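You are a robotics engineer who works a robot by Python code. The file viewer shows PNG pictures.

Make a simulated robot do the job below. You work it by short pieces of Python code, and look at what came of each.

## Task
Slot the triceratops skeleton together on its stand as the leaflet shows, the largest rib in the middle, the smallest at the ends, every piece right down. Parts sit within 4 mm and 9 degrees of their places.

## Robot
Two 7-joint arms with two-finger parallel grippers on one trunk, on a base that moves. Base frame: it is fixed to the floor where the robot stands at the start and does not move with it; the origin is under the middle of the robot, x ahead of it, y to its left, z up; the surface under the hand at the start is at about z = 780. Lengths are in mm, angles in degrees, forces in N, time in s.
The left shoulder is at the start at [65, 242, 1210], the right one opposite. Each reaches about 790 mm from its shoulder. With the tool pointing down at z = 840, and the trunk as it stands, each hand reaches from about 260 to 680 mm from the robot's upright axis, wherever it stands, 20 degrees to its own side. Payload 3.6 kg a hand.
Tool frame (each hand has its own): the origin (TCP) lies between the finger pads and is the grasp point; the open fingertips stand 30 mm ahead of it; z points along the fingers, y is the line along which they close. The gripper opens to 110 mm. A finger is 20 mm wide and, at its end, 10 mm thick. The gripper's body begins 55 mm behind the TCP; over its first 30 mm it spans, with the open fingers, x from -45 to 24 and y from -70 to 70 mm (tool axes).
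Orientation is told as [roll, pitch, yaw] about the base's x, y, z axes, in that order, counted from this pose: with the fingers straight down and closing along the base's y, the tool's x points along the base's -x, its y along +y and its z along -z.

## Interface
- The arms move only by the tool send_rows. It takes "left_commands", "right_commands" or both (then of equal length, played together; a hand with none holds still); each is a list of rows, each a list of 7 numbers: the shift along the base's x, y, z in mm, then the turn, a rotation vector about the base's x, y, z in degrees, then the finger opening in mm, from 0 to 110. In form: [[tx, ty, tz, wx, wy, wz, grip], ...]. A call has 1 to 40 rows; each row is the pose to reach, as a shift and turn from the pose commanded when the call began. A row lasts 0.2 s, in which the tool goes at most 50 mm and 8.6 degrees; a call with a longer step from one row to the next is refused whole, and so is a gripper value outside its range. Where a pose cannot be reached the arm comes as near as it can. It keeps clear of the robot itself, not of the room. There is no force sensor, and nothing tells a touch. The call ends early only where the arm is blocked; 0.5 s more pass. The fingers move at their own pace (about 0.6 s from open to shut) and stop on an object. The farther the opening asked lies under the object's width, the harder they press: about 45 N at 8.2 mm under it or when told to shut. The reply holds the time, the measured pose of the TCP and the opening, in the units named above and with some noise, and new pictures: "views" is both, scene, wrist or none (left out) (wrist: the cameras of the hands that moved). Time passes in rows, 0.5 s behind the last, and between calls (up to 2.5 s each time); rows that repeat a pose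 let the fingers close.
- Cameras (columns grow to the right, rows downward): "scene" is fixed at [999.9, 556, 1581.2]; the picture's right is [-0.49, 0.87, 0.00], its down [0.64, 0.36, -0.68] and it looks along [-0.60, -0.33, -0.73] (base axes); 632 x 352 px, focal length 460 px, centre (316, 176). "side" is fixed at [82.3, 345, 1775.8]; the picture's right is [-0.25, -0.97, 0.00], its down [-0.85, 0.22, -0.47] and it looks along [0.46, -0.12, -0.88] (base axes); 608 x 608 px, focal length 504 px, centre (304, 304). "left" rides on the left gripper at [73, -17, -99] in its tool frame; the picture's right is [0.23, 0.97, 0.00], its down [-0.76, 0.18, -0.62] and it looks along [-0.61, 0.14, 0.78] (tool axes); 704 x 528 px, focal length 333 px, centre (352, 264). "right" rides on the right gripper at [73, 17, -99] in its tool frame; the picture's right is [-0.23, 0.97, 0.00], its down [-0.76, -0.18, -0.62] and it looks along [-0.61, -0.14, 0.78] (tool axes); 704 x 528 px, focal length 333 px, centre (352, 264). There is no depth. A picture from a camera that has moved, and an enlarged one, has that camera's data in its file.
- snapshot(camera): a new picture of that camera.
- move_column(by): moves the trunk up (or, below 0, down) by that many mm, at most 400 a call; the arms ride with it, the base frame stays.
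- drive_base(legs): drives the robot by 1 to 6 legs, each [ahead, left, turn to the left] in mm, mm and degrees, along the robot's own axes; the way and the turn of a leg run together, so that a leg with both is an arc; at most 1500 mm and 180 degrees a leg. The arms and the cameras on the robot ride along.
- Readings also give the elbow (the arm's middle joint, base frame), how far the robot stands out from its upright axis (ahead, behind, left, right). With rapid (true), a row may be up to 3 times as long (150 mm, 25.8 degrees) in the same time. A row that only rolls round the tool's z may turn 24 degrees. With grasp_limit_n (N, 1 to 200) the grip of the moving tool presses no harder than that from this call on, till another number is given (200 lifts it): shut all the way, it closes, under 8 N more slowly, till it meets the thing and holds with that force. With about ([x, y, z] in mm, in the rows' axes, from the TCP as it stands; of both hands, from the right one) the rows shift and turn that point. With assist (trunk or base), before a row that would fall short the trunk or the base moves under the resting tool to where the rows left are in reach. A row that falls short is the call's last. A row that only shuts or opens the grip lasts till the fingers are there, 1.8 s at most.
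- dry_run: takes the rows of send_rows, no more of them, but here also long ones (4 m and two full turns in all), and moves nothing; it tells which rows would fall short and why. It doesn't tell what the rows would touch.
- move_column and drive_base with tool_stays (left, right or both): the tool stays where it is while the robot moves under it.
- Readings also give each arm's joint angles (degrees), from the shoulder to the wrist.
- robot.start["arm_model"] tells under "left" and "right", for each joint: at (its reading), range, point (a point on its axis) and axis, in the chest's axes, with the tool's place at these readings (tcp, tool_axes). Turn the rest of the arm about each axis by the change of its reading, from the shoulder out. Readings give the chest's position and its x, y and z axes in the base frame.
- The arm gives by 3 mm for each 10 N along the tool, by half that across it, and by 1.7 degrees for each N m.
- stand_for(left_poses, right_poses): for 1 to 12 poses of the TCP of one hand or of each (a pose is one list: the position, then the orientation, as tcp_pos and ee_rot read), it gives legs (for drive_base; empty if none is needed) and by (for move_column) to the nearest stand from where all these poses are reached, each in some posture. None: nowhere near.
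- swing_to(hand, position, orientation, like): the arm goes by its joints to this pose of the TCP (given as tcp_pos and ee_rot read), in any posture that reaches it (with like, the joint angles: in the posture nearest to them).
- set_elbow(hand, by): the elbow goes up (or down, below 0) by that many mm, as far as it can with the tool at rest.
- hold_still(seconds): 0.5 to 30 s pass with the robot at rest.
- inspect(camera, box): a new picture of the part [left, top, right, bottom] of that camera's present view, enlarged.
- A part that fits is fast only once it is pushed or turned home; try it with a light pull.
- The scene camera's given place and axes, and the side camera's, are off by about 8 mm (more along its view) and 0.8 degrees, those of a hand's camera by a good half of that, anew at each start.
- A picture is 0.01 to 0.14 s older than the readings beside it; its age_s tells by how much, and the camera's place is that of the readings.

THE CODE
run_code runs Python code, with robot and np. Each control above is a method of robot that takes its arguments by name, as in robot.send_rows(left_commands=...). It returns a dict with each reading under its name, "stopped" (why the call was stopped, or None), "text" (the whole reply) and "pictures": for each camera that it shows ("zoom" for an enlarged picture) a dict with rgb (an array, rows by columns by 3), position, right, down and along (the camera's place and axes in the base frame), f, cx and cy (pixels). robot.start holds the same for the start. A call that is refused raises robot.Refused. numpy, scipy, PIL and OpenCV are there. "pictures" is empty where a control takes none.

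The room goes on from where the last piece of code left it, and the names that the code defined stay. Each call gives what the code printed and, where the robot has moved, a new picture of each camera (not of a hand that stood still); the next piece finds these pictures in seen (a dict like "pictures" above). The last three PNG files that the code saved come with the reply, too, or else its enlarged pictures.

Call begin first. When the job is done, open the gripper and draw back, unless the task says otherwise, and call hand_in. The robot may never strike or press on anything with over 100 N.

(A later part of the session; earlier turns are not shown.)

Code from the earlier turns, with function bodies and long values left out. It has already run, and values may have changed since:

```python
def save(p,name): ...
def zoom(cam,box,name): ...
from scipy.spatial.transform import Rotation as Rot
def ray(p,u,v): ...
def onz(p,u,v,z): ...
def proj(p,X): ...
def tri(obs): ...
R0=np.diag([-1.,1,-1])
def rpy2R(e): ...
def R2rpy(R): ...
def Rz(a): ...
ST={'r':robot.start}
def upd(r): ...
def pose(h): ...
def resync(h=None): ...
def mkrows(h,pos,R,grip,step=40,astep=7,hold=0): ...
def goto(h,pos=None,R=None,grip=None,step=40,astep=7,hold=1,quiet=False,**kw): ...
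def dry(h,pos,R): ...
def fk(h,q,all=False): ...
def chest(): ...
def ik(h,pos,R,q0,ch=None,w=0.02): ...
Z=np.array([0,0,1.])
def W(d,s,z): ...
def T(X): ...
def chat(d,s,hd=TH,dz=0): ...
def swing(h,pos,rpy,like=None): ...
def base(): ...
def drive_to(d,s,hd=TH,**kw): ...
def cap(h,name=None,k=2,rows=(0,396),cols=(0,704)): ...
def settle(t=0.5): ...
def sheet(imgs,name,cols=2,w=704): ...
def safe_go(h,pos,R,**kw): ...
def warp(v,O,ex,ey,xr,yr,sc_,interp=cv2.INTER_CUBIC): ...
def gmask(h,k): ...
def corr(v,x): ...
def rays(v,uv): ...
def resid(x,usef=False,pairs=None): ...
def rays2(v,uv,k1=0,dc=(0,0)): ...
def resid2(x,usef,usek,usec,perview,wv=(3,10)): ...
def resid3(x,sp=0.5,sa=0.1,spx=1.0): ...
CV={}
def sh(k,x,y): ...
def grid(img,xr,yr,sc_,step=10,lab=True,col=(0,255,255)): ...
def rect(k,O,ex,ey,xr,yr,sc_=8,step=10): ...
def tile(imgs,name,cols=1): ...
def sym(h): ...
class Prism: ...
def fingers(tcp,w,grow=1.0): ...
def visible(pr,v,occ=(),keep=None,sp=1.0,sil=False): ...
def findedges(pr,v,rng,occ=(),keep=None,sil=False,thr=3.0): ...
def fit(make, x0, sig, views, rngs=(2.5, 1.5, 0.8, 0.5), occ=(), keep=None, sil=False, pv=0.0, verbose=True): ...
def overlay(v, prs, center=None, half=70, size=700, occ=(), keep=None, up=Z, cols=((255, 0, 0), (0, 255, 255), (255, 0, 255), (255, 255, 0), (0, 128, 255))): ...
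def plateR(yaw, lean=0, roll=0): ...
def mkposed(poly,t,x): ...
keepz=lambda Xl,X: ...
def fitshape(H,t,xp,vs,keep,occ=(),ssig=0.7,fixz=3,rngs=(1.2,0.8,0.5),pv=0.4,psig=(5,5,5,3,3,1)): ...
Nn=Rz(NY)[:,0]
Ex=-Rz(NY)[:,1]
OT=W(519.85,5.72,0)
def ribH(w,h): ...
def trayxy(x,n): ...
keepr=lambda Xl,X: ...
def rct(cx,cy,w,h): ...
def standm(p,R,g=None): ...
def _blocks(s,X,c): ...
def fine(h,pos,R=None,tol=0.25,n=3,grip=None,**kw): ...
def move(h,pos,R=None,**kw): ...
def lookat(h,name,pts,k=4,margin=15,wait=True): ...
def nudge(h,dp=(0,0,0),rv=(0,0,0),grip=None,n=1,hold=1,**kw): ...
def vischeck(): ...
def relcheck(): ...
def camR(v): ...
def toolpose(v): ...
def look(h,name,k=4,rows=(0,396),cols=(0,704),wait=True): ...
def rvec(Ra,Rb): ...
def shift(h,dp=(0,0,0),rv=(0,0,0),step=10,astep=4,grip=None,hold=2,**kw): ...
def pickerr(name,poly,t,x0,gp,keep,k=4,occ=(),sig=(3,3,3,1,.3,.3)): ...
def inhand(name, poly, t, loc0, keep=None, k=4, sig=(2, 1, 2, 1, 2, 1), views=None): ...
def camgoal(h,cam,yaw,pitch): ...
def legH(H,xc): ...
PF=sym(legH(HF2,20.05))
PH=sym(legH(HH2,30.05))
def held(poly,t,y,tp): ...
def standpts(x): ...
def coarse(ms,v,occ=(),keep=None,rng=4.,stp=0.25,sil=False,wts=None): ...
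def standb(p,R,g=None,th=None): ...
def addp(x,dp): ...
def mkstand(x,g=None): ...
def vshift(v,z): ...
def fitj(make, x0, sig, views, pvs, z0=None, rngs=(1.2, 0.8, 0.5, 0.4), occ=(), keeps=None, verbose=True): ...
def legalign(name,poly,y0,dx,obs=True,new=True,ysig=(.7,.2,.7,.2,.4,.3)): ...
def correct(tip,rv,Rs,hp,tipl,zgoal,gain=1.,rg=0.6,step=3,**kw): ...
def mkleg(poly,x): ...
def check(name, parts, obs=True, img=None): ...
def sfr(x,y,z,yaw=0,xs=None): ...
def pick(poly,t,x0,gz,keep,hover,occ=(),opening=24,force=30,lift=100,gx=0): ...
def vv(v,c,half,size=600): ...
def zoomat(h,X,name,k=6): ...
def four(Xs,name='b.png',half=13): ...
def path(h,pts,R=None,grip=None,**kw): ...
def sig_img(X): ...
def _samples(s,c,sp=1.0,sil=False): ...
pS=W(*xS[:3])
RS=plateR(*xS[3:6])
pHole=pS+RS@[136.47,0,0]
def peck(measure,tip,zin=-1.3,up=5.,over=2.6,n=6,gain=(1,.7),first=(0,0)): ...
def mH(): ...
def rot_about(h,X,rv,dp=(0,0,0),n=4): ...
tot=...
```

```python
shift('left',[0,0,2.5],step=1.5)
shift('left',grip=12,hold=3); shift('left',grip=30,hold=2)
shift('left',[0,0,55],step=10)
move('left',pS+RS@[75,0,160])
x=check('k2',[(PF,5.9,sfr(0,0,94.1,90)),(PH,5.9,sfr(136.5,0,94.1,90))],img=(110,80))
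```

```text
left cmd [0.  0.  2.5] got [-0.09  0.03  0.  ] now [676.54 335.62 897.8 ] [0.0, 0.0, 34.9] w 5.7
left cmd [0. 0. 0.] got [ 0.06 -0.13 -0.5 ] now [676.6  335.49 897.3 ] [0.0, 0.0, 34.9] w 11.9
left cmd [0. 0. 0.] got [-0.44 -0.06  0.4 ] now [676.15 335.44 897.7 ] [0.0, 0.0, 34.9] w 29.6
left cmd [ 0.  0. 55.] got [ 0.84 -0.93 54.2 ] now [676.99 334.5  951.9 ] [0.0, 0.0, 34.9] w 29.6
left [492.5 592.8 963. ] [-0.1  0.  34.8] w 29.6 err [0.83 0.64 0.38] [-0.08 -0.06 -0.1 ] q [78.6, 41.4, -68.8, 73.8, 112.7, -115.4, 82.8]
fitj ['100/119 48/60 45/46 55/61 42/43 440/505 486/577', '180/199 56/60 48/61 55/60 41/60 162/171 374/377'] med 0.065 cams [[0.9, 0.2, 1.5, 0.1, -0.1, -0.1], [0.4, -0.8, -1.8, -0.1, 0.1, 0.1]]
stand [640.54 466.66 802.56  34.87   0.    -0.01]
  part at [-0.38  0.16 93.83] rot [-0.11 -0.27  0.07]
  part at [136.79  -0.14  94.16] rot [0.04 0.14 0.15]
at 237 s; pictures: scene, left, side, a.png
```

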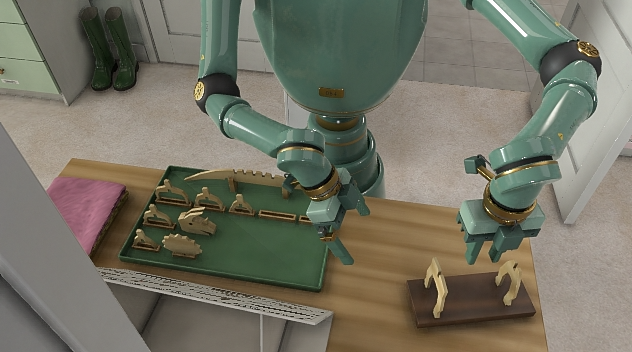

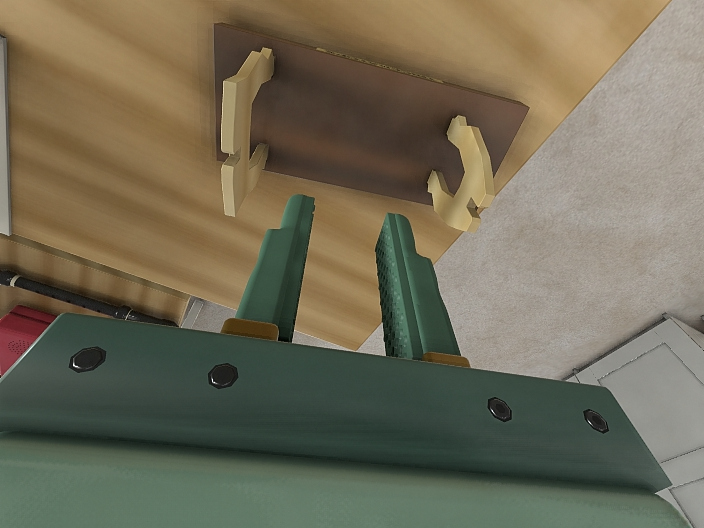

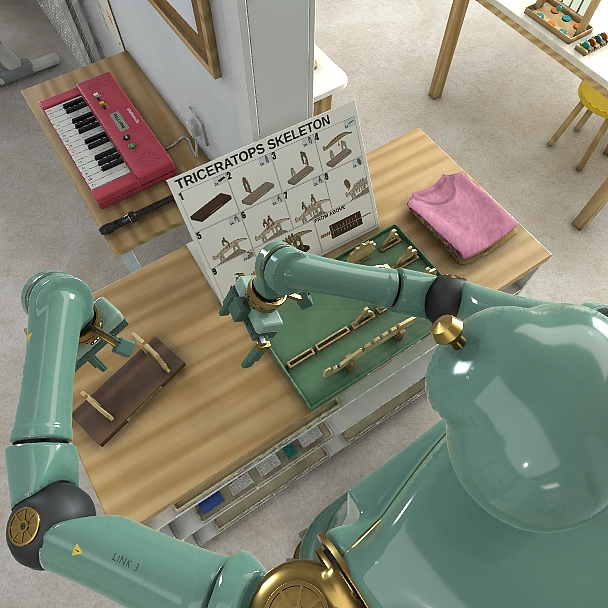

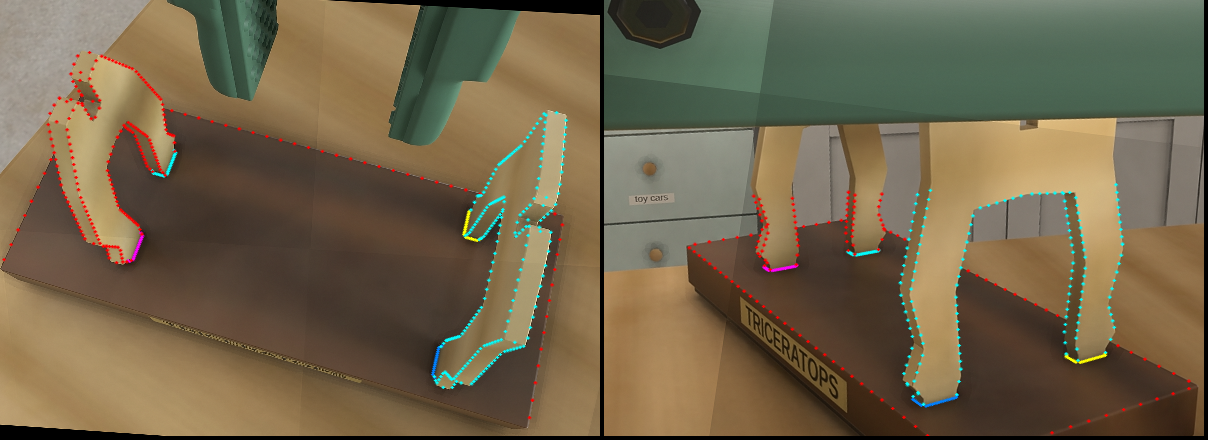

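```python
xS=x[:6].copy(); xF_=x[6:12].copy(); xH_=x[12:18].copy(); BUILT=[mkposed(PF,5.9,xF_),mkposed(PH,5.9,xH_)]
move('right',W(560,120,1000),[0,-20,100]); move('right',W(470,-260,1060),[0,0,60])
move('left',W(660,394,1020)); move('left',W(540,330,1020),[0,0,10],grip=110)
drive_to(-20,-230)
p,R=camgoal('left',W(320,-20,945),8,-28); print(T(p),ik('left',p,R,np.array(ST['r']['left_joint angles'])))
move('left',p,R); look('left','S1')
p,R=camgoal('left',W(330,-120,945),8,-28); move('left',p,R); look('left','S2')
sheet([CV[k]['rgb'][:1584][::-1,::-1] for k in ('S1','S2')],'a.png',cols=1,w=1408)
```

```text
right [ 487.5  298.6 1000.5] [ -0.1 -20.2  99.7] w 109.9 err [-0.32 -1.45  0.5 ] [ 0.21 -0.06 -0.33] q [65.4, 8.7, -55.7, 95.1, 102.3, -120.2, 30.6]
right [ 530.   -88.3 1059.6] [ 0.2  0.1 60. ] w 109.9 err [ 0.17 -0.1  -0.4 ] [ 0.01  0.22 -0.  ] q [74.4, 73.9, -56.3, 124.0, 138.4, -129.5, 54.7]
left [ 489.9  590.5 1021.8] [-0.1  0.  34.8] w 29.6 err [-0.72 -1.21  1.8 ] [0. 0. 0.] q [85.4, 42.5, -70.3, 75.9, 121.3, -122.8, 88.8]
left [ 400.7  491.5 1019.2] [ 0.2  0.1 10.2] w 110.0 err [ 1.83  0.17 -0.8 ] [0.18 0.13 0.2 ] q [83.3, 52.2, -72.9, 111.4, 126.4, -122.4, 90.6]
base [ -18.16 -228.02    0.  ] 20.0 None L [ 435.17   18.6  1019.  ] [0.1, 0.1, 10.6] R [ 363.46 -570.34 1059.7 ]
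[432.83 -27.49 895.68] (array([ 58.79,  53.59, -76.  , 123.89,  63.05, -86.55,  85.71]), np.float64(0.017865350578478125), np.float64(20.1098244754632))
left [416.8 118.5 895.2] [  0.3 -28.    7.8] w 110.0 err [-0.38 -0.07 -0.48] [ 0.26  0.04 -0.06] q [53.3, 52.4, -69.5, 124.3, 63.4, -90.3, 84.3]
left [459.8  28.6 896.2] [  0.  -28.    7.9] w 110.0 err [-0.18  0.96  0.52] [-0.  -0.  -0.1] q [56.5, 33.6, -72.5, 117.1, 64.6, -103.6, 95.6]
at 250 s; pictures: scene, right, left, side, a.png
```

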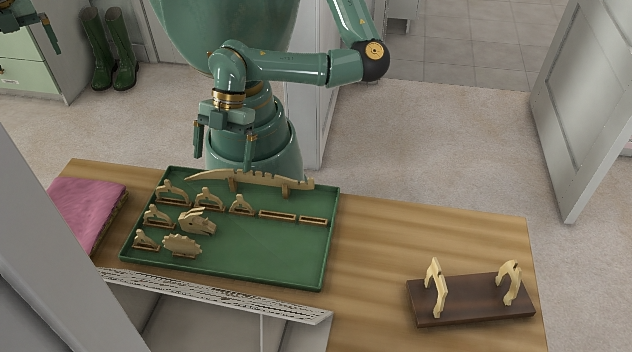

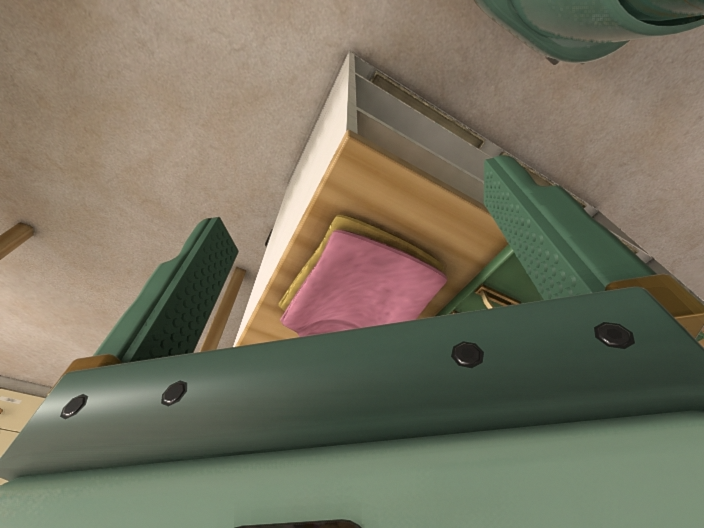

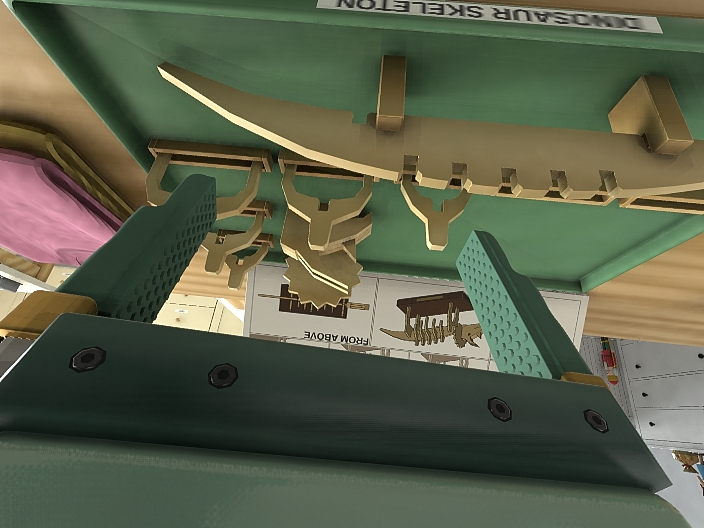

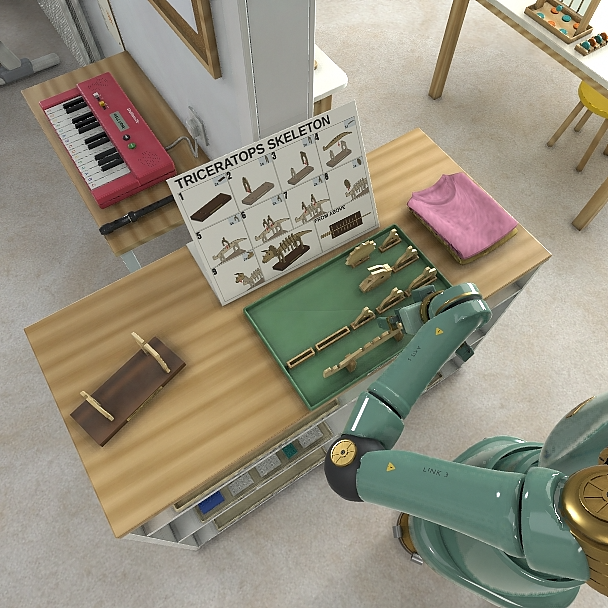

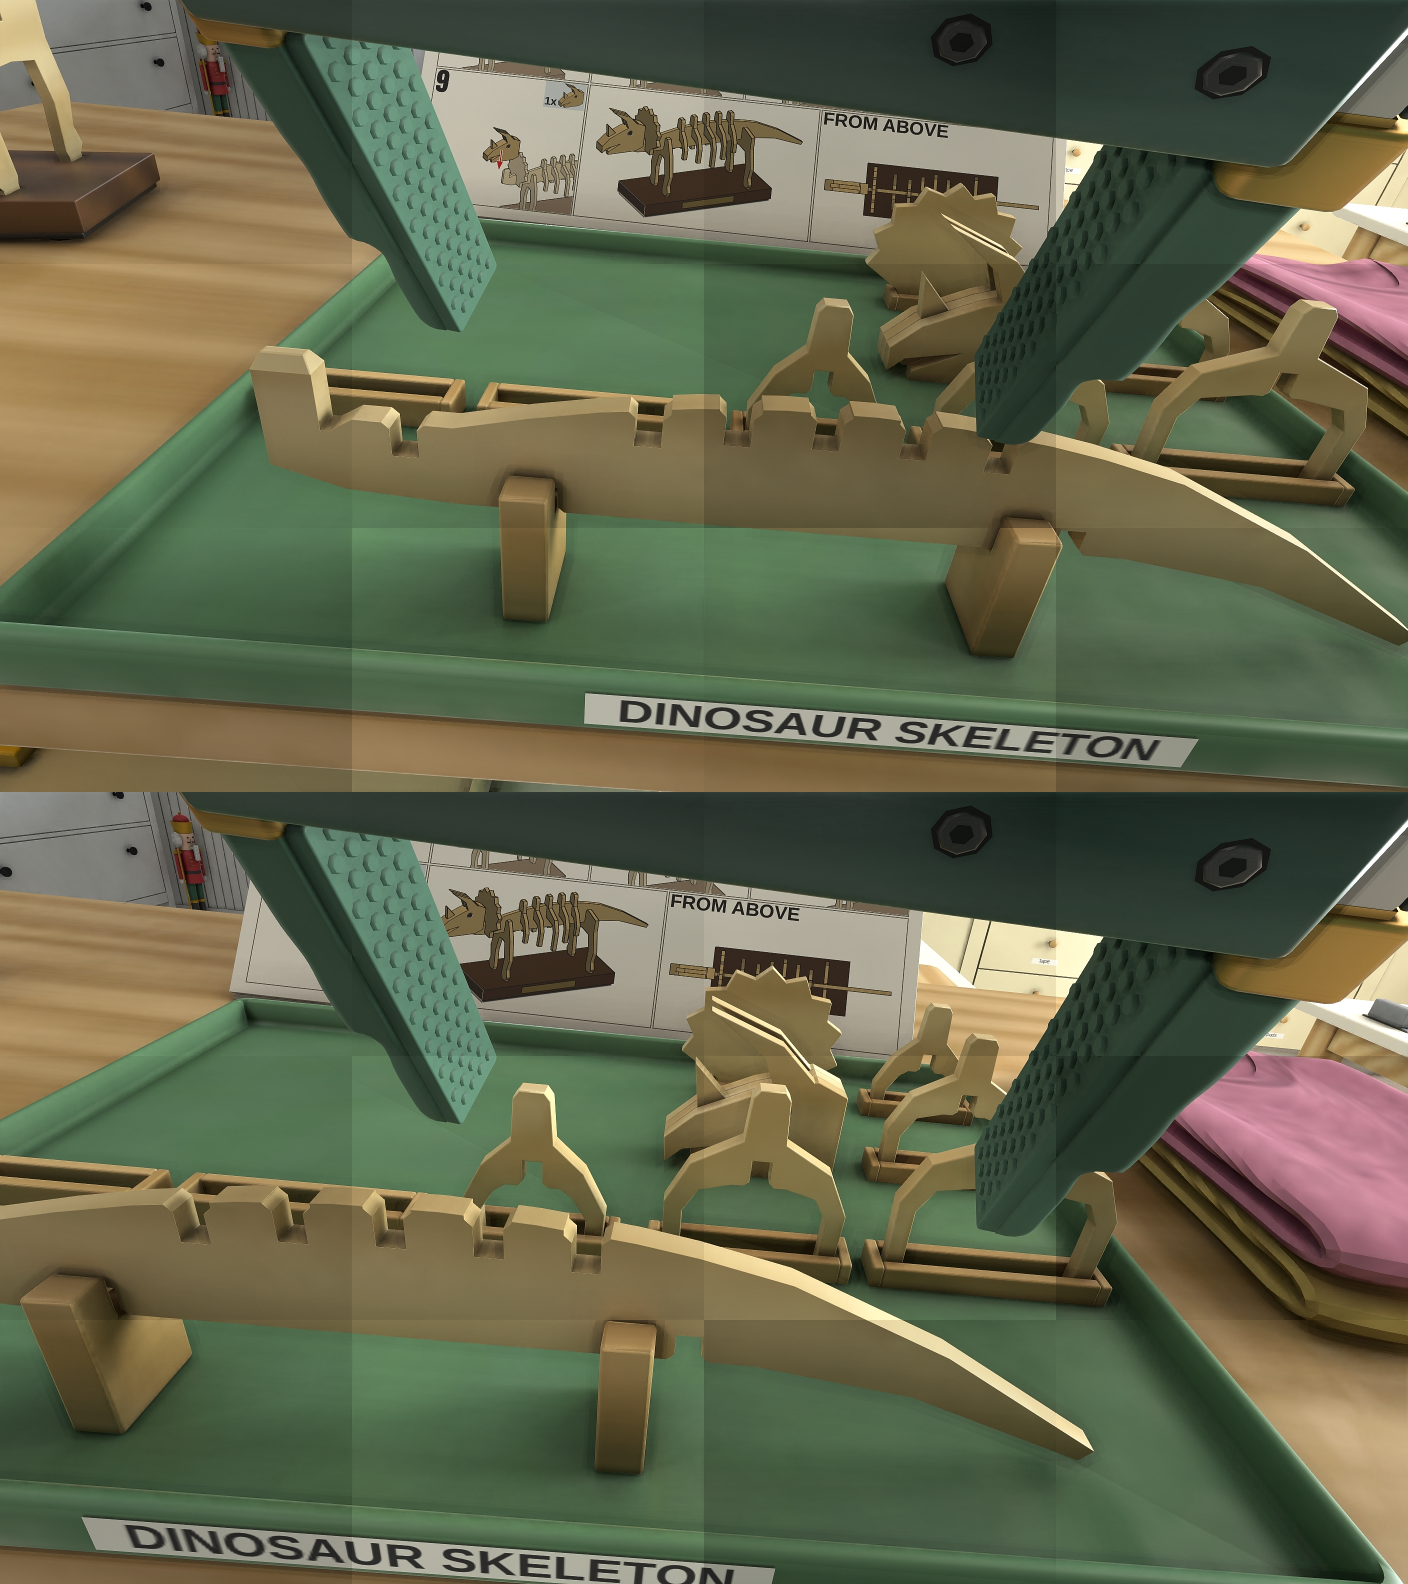

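```python
for n,a,b in [('s1',(634,445),(181,449)),('s5',(985,471),(572,479)),('s3',(813,448),(376,454))]:
    X,e=tri([sh('S1',*a),sh('S2',*b)]); print(n,T(X),(X-OT)@Nn,np.round(e,2))
nS=(X-OT)@Nn
tile([rect('S1',OT+nS*Nn,Ex,Z,(-80,90),(800,865),9,5),rect('S2',OT+nS*Nn,Ex,Z,(80,250),(790,865),9,5)],'a.png',1)
```

```text
s1 [448.13 -13.75 837.16] -71.44011903533374 [0.23 0.23]
s5 [446.67 -99.38 838.6 ] -71.7077656534692 [0.19 0.19]
s3 [447.16 -56.65 841.04] -71.81591651610121 [0.11 0.11]
at 250 s; pictures: a.png
```

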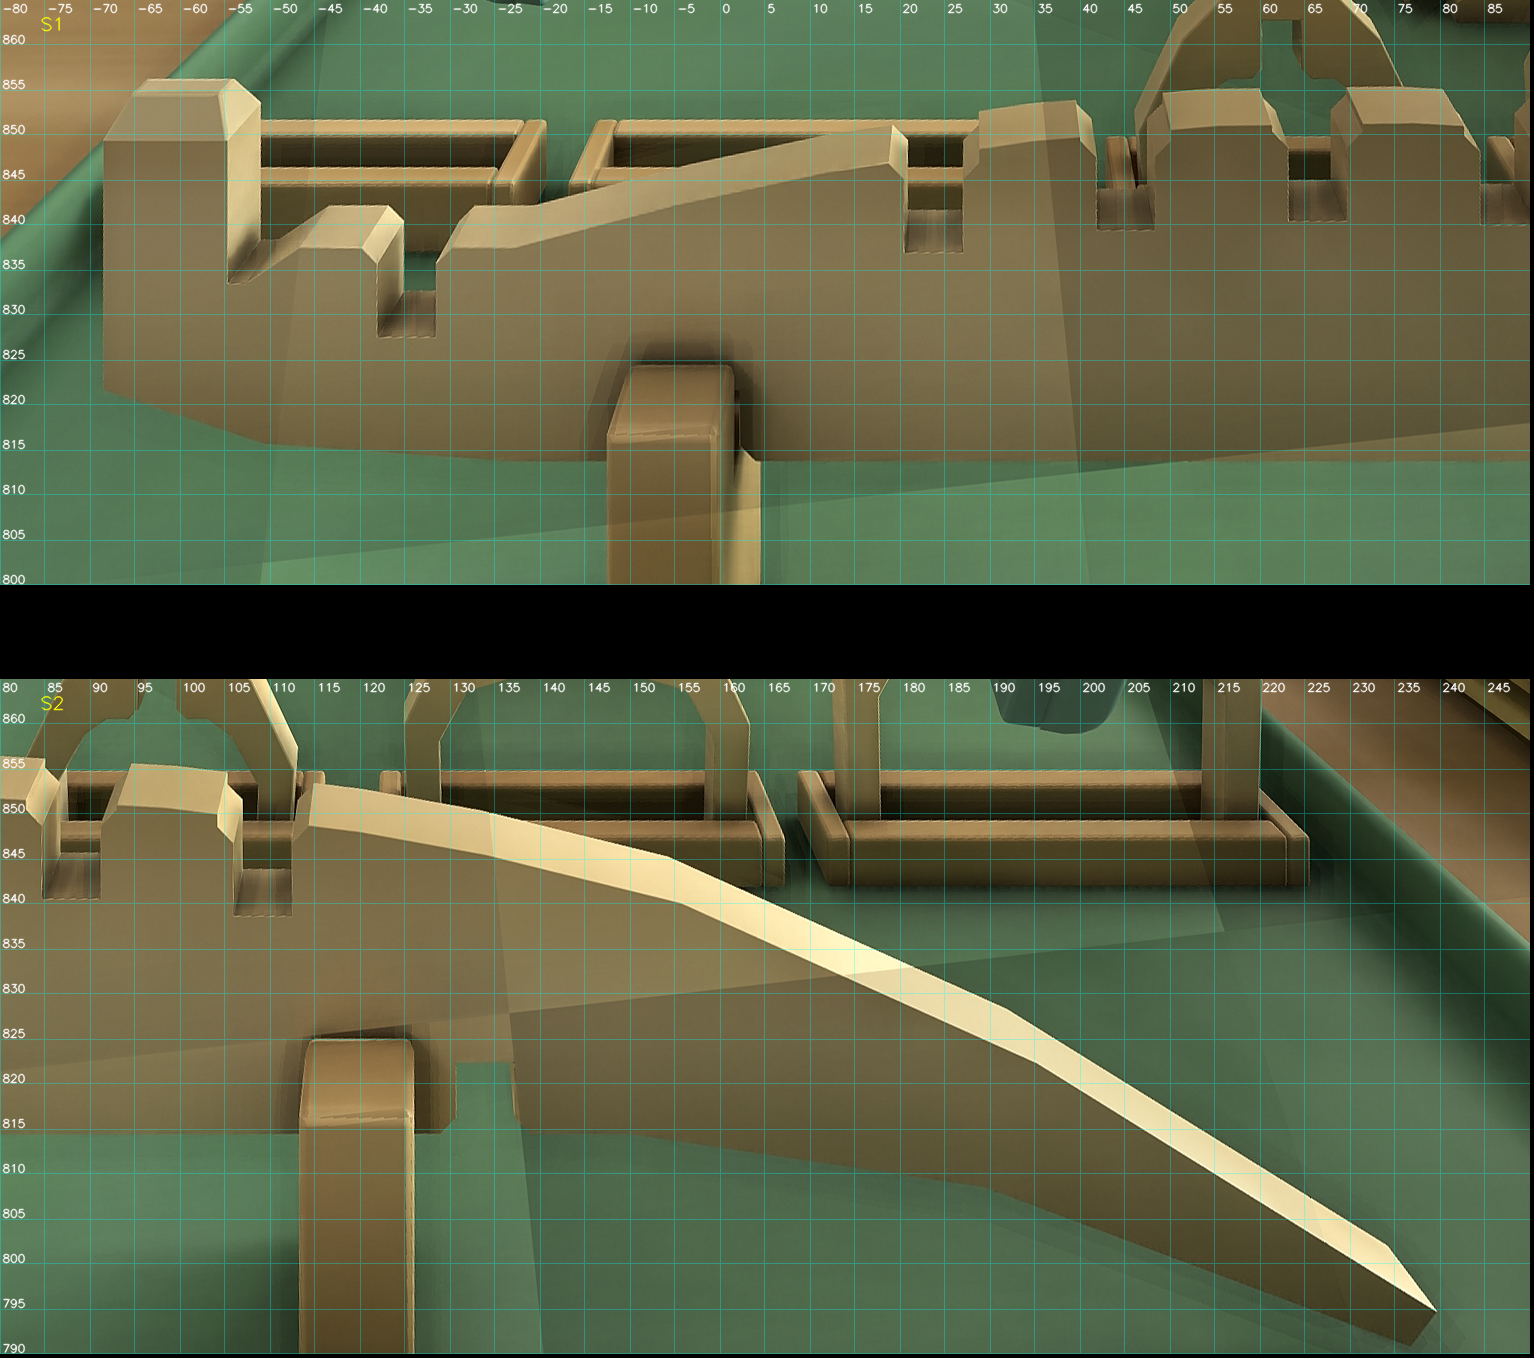

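```python
PS0=np.array([(-68.5,7.9),(-68.5,35.6),(-66.8,39),(-56.4,39),(-54.7,35.6),(-54.7,19.7),(-52.8,19.7),(-46.5,23.7),(-39.8,23.7),(-38.1,22),(-38.1,13.8),(-31.5,13.8),(-31.5,22),(-29.8,23.7),(-23,23.7),(-2.5,29.2),(12,32.2),(18.7,33.2),(20.4,31.5),(20.4,23.2),(27,23.2),(27,31.5),(28.8,34.5),(40,36),(41.8,34),(41.8,25.7),(48.4,25.7),(48.4,34),(50,36.7),(61.3,37.3),(63.1,35),(63.1,26.7),(69.7,26.7),(69.7,35),(71.5,37.4),(82.7,37.3),(84.5,35),(84.5,26.2),(91.1,26.2),(91.1,34.5),(92.8,36.5),(104,35.5),(105.7,32.5),(105.7,24.2),(112.3,24.2),(112.3,32.5),(114.2,34.3),(120,33.5),(134,31),(155.6,25.6),(195.3,7.7),(239.3,-19.6),(236.6,-23.5),(190.5,-6.1),(150,0),(138.7,0),(137,1.7),(137,8),(130.4,8),(130.4,1.7),(128.7,0),(2.4,0),(0.7,1.7),(0.7,8),(-5.9,8),(-5.9,1.7),(-7.6,0),(-23,0),(-50.5,2)])+[2.6,0]
xSp=np.r_[T(OT+(nS+3)*Nn-2.6*Ex)[:2],814,18.7,0,0]
def supports(x):
    pr=mkposed(PS0,6,x); return [Prism(rct(cx,-12,14,38),28,pr.p,pr.R) for cx in (-2.5,122)]
keepsp=lambda Xl,X:~((Xl[:,0]<-50)&(Xl[:,2]>35))
vsS=['S1','S2','A2','L0','L2','L6','R0','R2']
xSp,sdv=fit(lambda x:mkposed(PS0,5.9,x),xSp,[3,3,3,1,1,1],vsS,occ=supports(xSp),keep=keepsp,pv=0.6); print(xSp)
free=np.ones(PS0.shape,bool); free[np.abs(PS0[:,1])<1e-9,1]=False; free[57:59,0]=False
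def mk(x):
    h=PS0.copy(); h[free]=x[6:]; return mkposed(h,5.9,x)
x,sdv=fit(mk,np.r_[xSp,PS0[free]],np.r_[3,3,3,1,1,1,np.full(free.sum(),.5)],vsS,rngs=(1,.6,.4),occ=supports(xSp),keep=keepsp,pv=0.6)
PS=PS0.copy(); PS[free]=x[6:]; xSp=x[:6]; print(xSp); print(PS.round(1).tolist())
pr=mkposed(PS,5.9,xSp)
tile([overlay(k,pr,pr.w([c,0,15]),(110,40),1400,occ=supports(xSp),keep=keepsp) for k,c in (('S1',30),('S2',140))],'a.png',1)
```

```text
fit n ['1006/1065', '883/915', '1108/1138', '744/805', '900/943', '712/759', '695/846', '827/885'] med 0.052 pv [[0.5, 0.5, 1.2], [0.2, 0.5, 0.9], [0.6, -0.4, 0.3], [0.3, -1.0, -1.1], [-0.3, -1.4, -0.5], [0.0, 0.3, -0.4], [-0.4, 0.6, -0.2], [-0.9, 0.8, -0.2]]
[451.59   9.54 815.03  18.73   0.03  -0.02]
fit n ['363/1047', '870/897', '1092/1115', '737/786', '894/919', '705/737', '684/819', '811/861'] med 0.036 pv [[0.3, 0.5, 0.4], [0.1, 0.3, 1.0], [0.6, -0.4, 0.5], [0.3, -0.8, -1.0], [-0.3, -1.1, -0.2], [0.1, 0.3, -0.3], [-0.3, 0.5, -0.3], [-0.8, 0.8, -0.2]]
[451.68   9.57 814.84  18.73   0.01  -0.  ]
[[-66.1, 7.9], [-66.1, 35.6], [-64.2, 39.0], [-53.8, 39.0], [-52.3, 35.6], [-52.2, 19.7], [-50.3, 19.8], [-44.0, 23.8], [-37.4, 23.7], [-35.5, 22.0], [-35.6, 13.9], [-29.1, 13.9], [-29.1, 21.8], [-27.4, 23.8], [-20.4, 23.8], [0.1, 29.1], [14.6, 32.2], [21.2, 33.2], [23.0, 31.4], [23.1, 23.3], [29.5, 23.3], [29.5, 31.4], [31.3, 34.8], [42.5, 36.1], [44.4, 33.9], [44.4, 25.7], [50.9, 25.8], [50.9, 33.9], [52.7, 36.9], [63.9, 37.5], [65.7, 35.0], [65.8, 26.7], [72.2, 26.7], [72.3, 34.9], [74.1, 37.6], [85.3, 37.4], [87.0, 34.9], [87.2, 26.2], [93.6, 26.3], [93.6, 34.4], [95.5, 36.8], [106.7, 35.8], [108.5, 32.6], [108.5, 24.3], [115.0, 24.4], [115.0, 32.4], [116.8, 34.4], [122.6, 33.7], [136.6, 31.1], [158.3, 25.8], [198.1, 7.9], [242.2, -19.5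], [239.2, -23.6], [193.0, -6.2], [152.6, 0.0], [141.3, 0.0], [139.8, 1.7], [139.6, 8.0], [133.0, 8.0], [133.3, 1.7], [131.3, 0.0], [5.0, 0.0], [3.3, 1.7], [3.3, 8.0], [-3.3, 8.0], [-3.3, 1.7], [-5.0, 0.0], [-20.4, 0.0], [-47.9, 1.9]]
at 250 s; pictures: a.png
```

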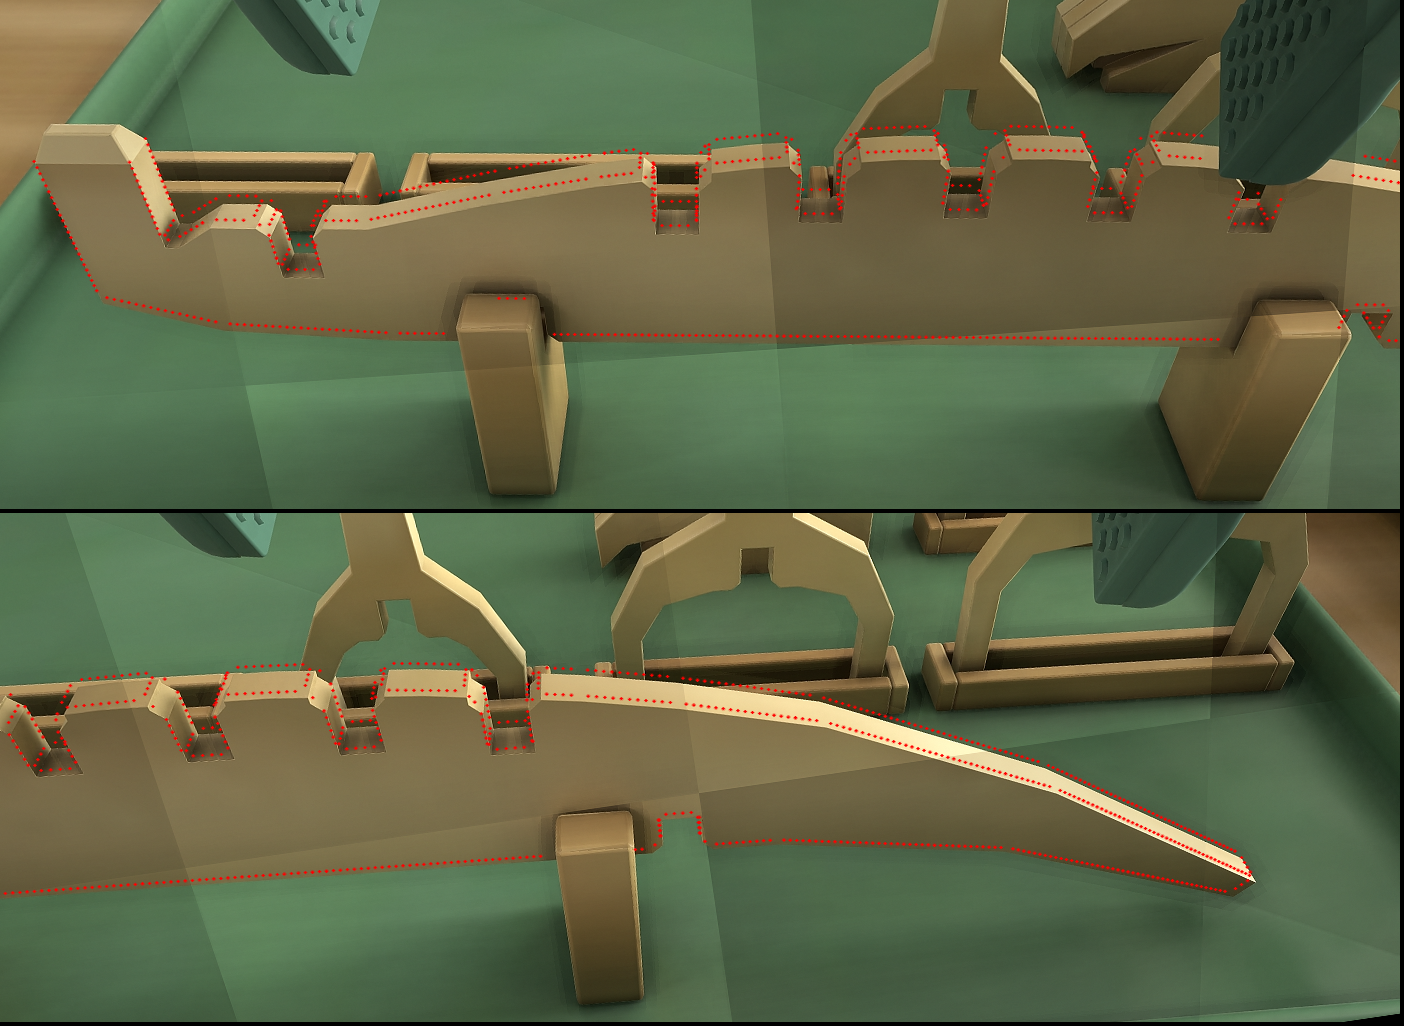

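```python
move('left',W(430,-100,960),[0,-15,0],grip=36); move('left',W(450,-55,960),[0,0,-71.3])
pick(PS,5.9,xSp,40,keepsp,45,occ=supports(xSp),gx=62,lift=110)
ySp,pr=inhand('h1',PS,5.9,[62,.28,40,0,0,0],keep=keepsp,sig=(.7,.3,.7,.3,.4,.3))
tile([overlay('h1',pr,pr.w([60,0,20]),half=80,size=600)],'a.png')
```

```text
left [439.1  49.7 958.9] [ -0.3 -15.1   0. ] w 74.9 err [ 0.38  0.43 -1.1 ] [-0.29 -0.1  -0.08] q [68.1, 37.8, -69.6, 119.0, 96.0, -113.9, 91.3]
left [441.7  98.3 960.6] [  0.2  -0.2 -71.5] w 35.9 err [-0.85 -0.07  0.6 ] [-0.13 -0.25 -0.2 ] q [70.4, 37.3, -66.2, 105.3, 116.0, -126.7, 15.3]
fit n ['693/697'] med 0.014 
part [450.37  10.69 813.34  18.73  -0.01  -0.02] need [  0.72   0.94 -45.25] [-0.36  0.02 -0.42]
left cmd [  0.72   0.94 -38.25] got [  1.92   1.23 -37.1 ] now [452.07 -50.5  862.7 ] [0.0, -0.1, -70.9] w 24.1
fit n ['495/501'] med 0.016 
part [450.9   11.56 814.64  18.74   0.09   0.01] need [-0.88 -1.06 -7.56] [ 0.13  0.15 -0.39]
left cmd [-0.88 -1.06 -7.56] got [-0.52 -2.68 -8.4 ] now [451.45 -53.15 854.3 ] [0.1, -0.1, -71.3] w 13.9
left cmd [0. 0. 0.] got [0.2  0.57 0.6 ] now [451.65 -52.58 854.9 ] [-0.1, 0.2, -71.1] w 5.2
left cmd [ 0.  0. 25.] got [-1.08 -0.36 24.5 ] now [450.57 -52.94 879.4 ] [-0.1, 0.2, -71.1] w 5.2
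left cmd [ 0.  0. 85.] got [-0.26 -0.12 84.7 ] now [450.32 -53.06 964.1 ] [-0.1, 0.2, -71.1] w 5.2
fit n ['235/249'] med 0.018 
in hand [62.13  0.08 40.01 -0.01 -0.06 -0.01] [0.27 0.08 0.49 0.14 0.35 0.1 ]
at 263 s; pictures: scene, left, side, a.png
```

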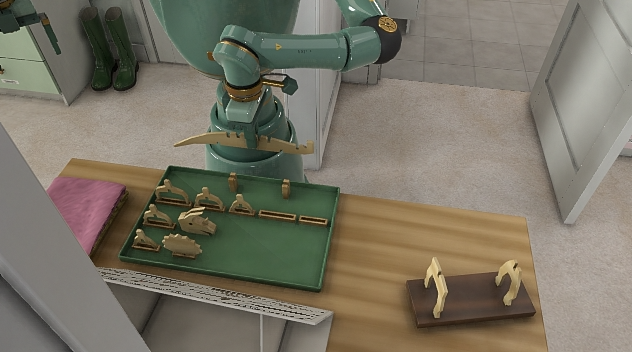

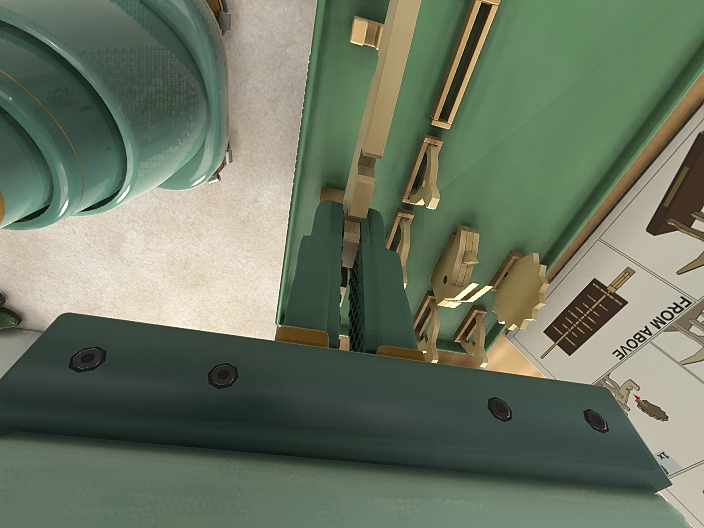

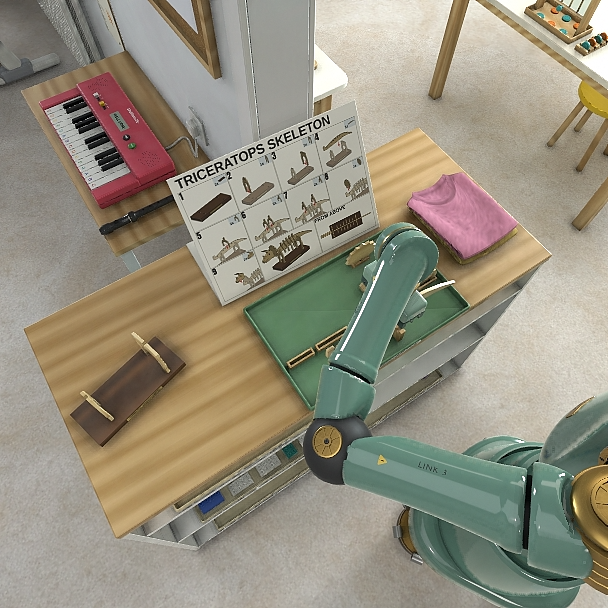

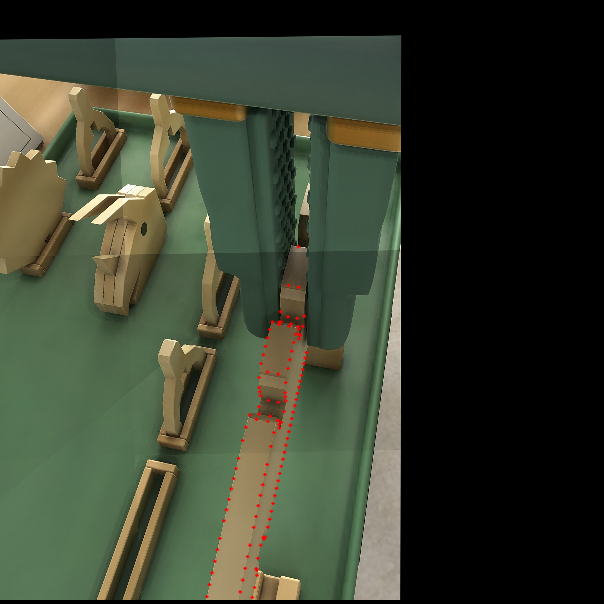

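```python
move('left',W(450,-53,1020))
drive_to(100,280)
pS=W(*xS[:3]); RS=plateR(*xS[3:6])
ZSP=94.1-13.7-8
def toolfor(pp,Rp,y):
    R=Rp@R0@Rot.from_rotvec(y[3:6],degrees=True).as_matrix().T; return pp-R@np.array(y[:3]),R
p,R=toolfor(pS+RS@[0,0,94.1+40],RS,ySp); print(T(p)); move('left',p,R)
p,R=camgoal('right',W(470,270,965),70,-35); print(T(p),ik('right',p,R,np.array(ST['r']['right_joint angles'])))
move('right',W(480,150,1040),[0,-15,65]); move('right',p,R)
p,R=toolfor(pS+RS@[0,0,94.1+8],RS,ySp); move('left',p,R,step=10)
```

```text
left [ 441.1  100.6 1020.4] [  0.    0.2 -71.1] w 5.2 err [-0.78  0.35  0.4 ] [ 0.03 -0.09 -0.  ] q [80.2, 38.3, -68.3, 106.1, 127.8, -131.3, 21.0]
base [101.1  283.41   0.  ] 19.9 None L [ 567.73  456.15 1020.3 ] [-0.2, 0.4, -70.9] R [ 484.02  -62.13 1059.5 ]
[656.94 406.71 976.62]
left [482.6 605.6 977.5] [  0.1  -0.1 -55.1] w 5.2 err [-0.9   2.93  0.88] [-0.06 -0.18  0.04] q [78.5, 21.1, -67.8, 76.9, 112.9, -124.6, 19.1]
[554.76 344.43 926.02] (array([ 57.08,  14.8 , -70.6 , 105.83,  62.91, -88.83,  55.26]), np.float64(0.016519408719049805), np.float64(37.80238565543856))
right [ 403.8  302.  1039.6] [ -0.1 -14.7  64.9] w 109.9 err [ 1.4   0.38 -0.4 ] [-0.31  0.04 -0.13] q [74.7, 43.3, -63.5, 133.9, 116.9, -120.4, 80.0]
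right [407.8 509.5 927.3] [  0.4 -35.1  70.1] w 109.9 err [-0.16 -0.35  1.28] [0.21 0.27 0.33] q [52.1, 12.7, -64.9, 106.3, 62.1, -93.5, 52.6]
left [484.7 601.  944.4] [  0.1   0.  -55.1] w 5.2 err [ 1.2  -1.67 -0.22] [ 0.02 -0.13  0.04] q [74.0, 19.5, -66.0, 75.1, 106.9, -122.2, 16.1]
at 273 s; pictures: scene, right, left, side
```

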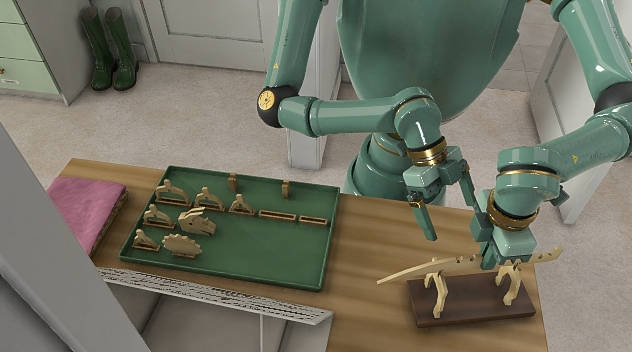

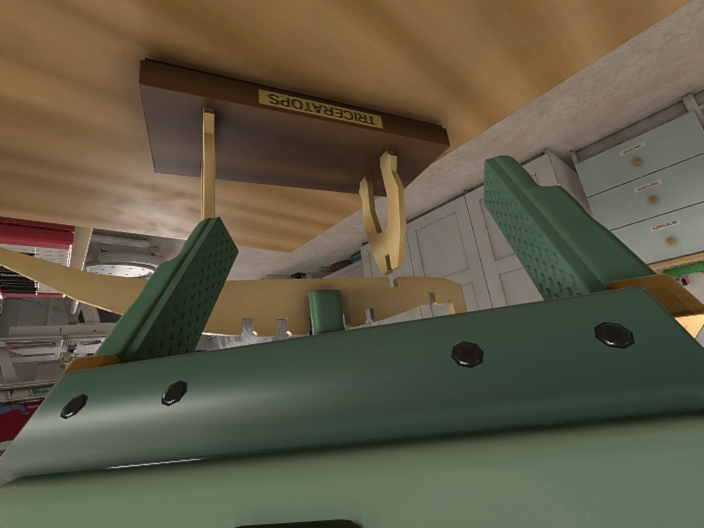

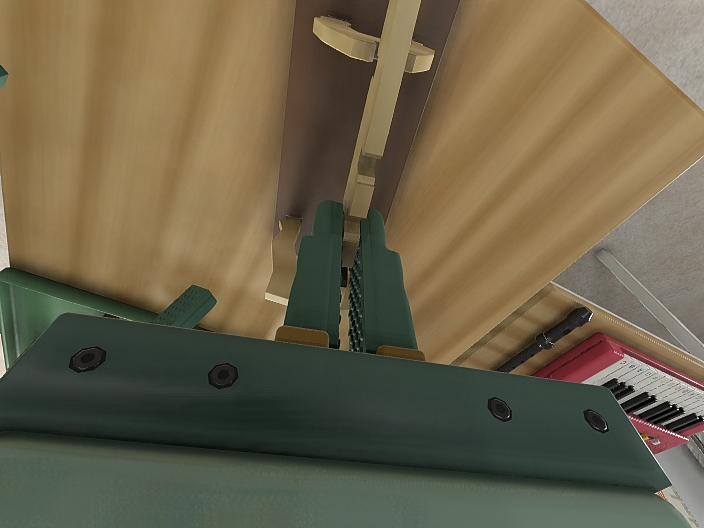

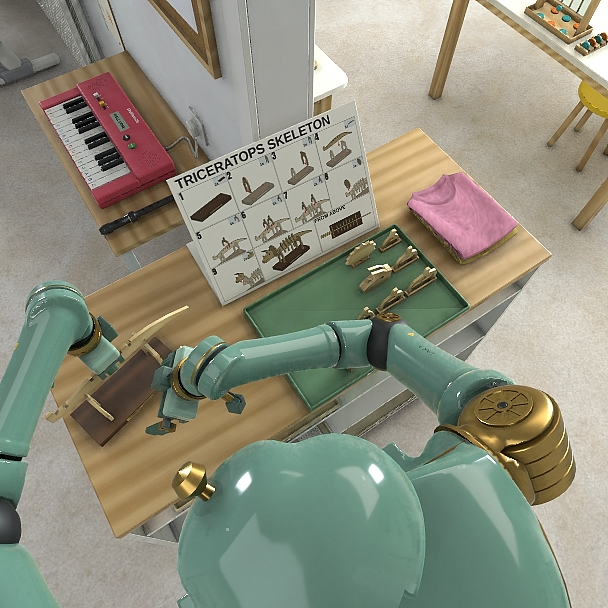

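```python
p,R=camgoal('right',W(450,275,972),60,-38); move('right',p,R)
def pm(poly,t,x): return mkposed(poly,t,x)
def spinealign(name,y0,new=True):
    global xS,xF_,xH_
    v=look('left',name,k=4) if new else CV[name]; tp=toolpose(v)
    vr=look('right',name+'r',k=4,cols=(0,528),wait=False) if new else CV[name+'r']; vr['occ']=fingers(tp,6)
    mk=lambda x:[held(PS,5.9,x[:6],tp),pm(PF,5.9,x[6:12]),pm(PH,5.9,x[12:18])]+mkstand(x[18:24])
    x0=np.r_[y0,xF_,xH_,xS]; ms=mk(x0)
    s1=coarse(ms[1:],v,occ=ms[:1],rng=3); x1=np.r_[y0,addp(xF_,s1),addp(xH_,s1),addp(xS,s1)]
    s2=coarse(mk(x1)[1:],vr,occ=ms[:1],rng=4)
    kp=lambda Xl,X:X[:,2]>xS[2]+1
    sg=np.r_[.5,.15,.5,.2,.3,.15,[1.5,1.5,1.5,.5,1.5,.3]*2,1.5,1.5,1.5,.5,.15,.15]
    x,vs=fitj(mk,x1,sg,[v,vr],[None,(1.5,.25)],z0=np.r_[x1,np.zeros(6),-s2,0,0,0],rngs=(2,1.2,.8,.5,.4),keeps=[keepsp,kp,kp]+[None]*5)
    ms=mk(x); Rs=plateR(*x[21:24]); sp=ms[0]
    eF=Rs.T@(sp.w([0,0,0])-ms[1].p); eH=Rs.T@(sp.w([136.4,0,0])-ms[2].p); rv=Rs.T@rvec(sp.R,Rs)
    print('front',eF,'hind',eH,'rot',rv,'inhand',x[:6]); print('legs',Rs.T@(ms[1].p-W(*x[18:21])),Rs.T@(ms[2].p-W(*x[18:21])),'stand',x[18:])
    tile([overlay(vs[0],ms[:3],ms[1].p,(25,25),500,keep=keepsp),overlay(vs[1],ms[:3],ms[1].p,(25,25),500,keep=keepsp),overlay(vs[1],ms[:3],ms[2].p,(25,25),500,keep=keepsp)],'a.png',3)
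    return x,eF,eH,rv,Rs,sp
x,eF,eH,rv,Rs,sp=spinealign('j1',ySp)
```

```text
right [406.2 497.2 939. ] [  0.  -38.1  59.8] w 109.9 err [ 1.56 -1.27  0.1 ] [ 0.09 -0.05 -0.2 ] q [49.5, 13.0, -64.3, 112.2, 55.5, -100.1, 66.5]
fitj ['231/245 343/381 139/146 121/121 5/6 38/38 41/45', '823/885 504/526 289/318 185/226 52/60 38/60 61/94'] med 0.061 cams [[-0.5, 0.7, 0.4, -0.3, 0.2, -0.0]]
front [1.82 0.24 5.67] hind [2.53 0.78 6.59] rot [ 0.37 -0.33  0.11] inhand [61.59  0.02 40.75  0.12 -0.58 -0.09]
legs [ 0.34 -0.53 94.08] [136.03  -0.8   93.93] stand [639.63 466.79 802.78  34.93   0.45  -0.21]
at 274 s; pictures: scene, right, side, a.png
```

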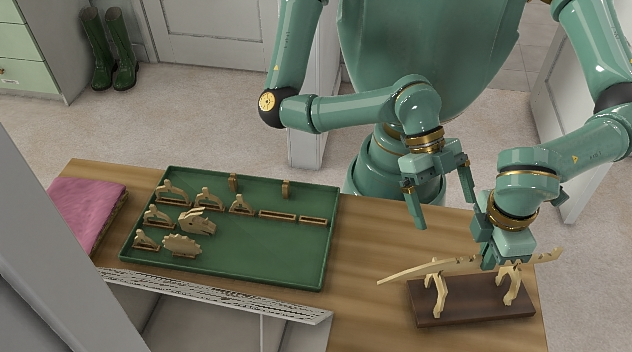

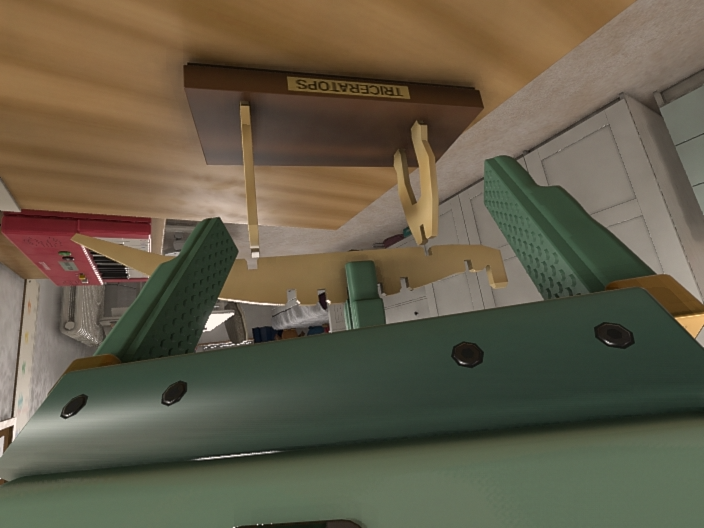

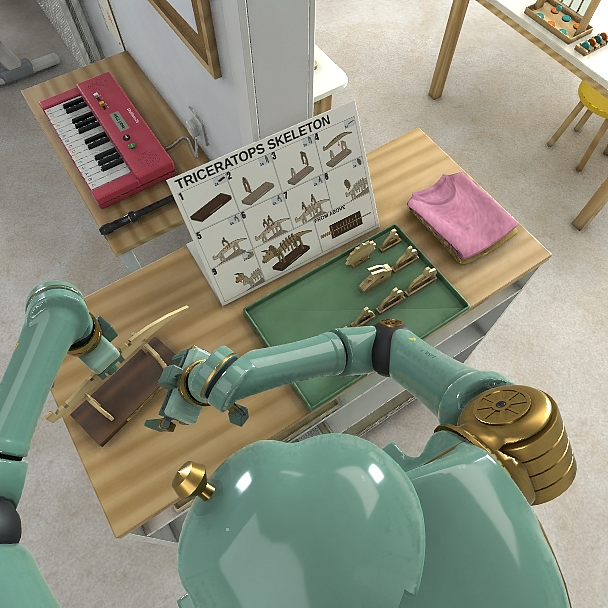

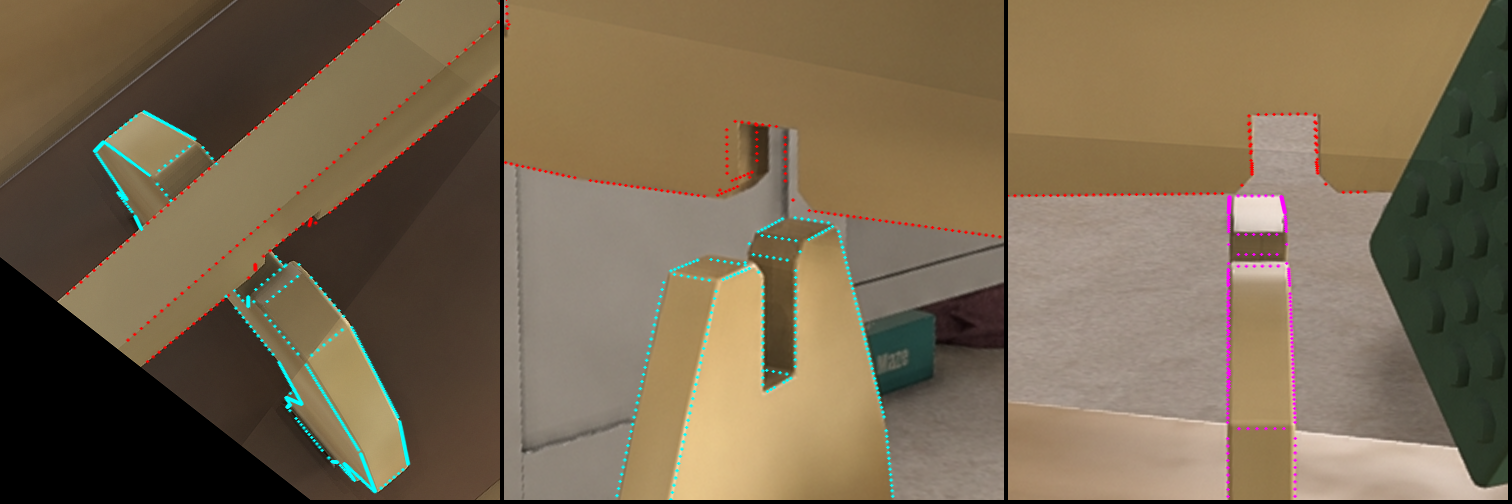

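```python
def withslots(a,b):
    h=PS.copy(); h[55:61]=np.array([(5,0),(3.25,1.7),(3.25,8),(-3.25,8),(-3.25,1.7),(-5,0)])+[b,0]; h[61:67]=np.array([(5,0),(3.25,1.7),(3.25,8),(-3.25,8),(-3.25,1.7),(-5,0)])+[a,0]; return h
vr=CV['j1r']; x0=np.r_[T(sp.p),xS[3],0,0]; x0=addp(x0,coarse(pm(withslots(1.3,136.6),5.9,x0),vr,rng=3))
xx,_=fitj(lambda x:[pm(withslots(x[6],x[7]),5.9,x[:6])],np.r_[x0,1.3,136.6],[2,2,2,.5,.5,.5,1,1],[vr],[None],occ=BUILT,keeps=[keepsp]); print(xx)
PS=withslots(xx[6],xx[7]); SLF,SLH=xx[6:8]
x,eF,eH,rv,Rs,sp=spinealign('j1',x[:6],new=False)
```

```text
fitj ['831/867'] med 0.045 cams []
[640.87 464.51 903.89  35.07  -0.02  -0.4    1.44 136.53]
fitj ['239/244 344/381 139/146 122/122 6/6 38/38 42/45', '837/877 502/526 289/318 185/226 53/60 38/60 71/94'] med 0.061 cams [[-0.5, 0.7, 0.3, -0.3, 0.2, -0.0]]
front [1.81 0.22 5.68] hind [2.51 0.81 6.59] rot [ 0.32 -0.32  0.13] inhand [61.58  0.01 40.83  0.17 -0.59 -0.11]
legs [ 0.38 -0.52 94.09] [136.09  -0.79  93.92] stand [639.64 466.78 802.68  34.92   0.45  -0.24]
at 274 s; pictures: a.png
```

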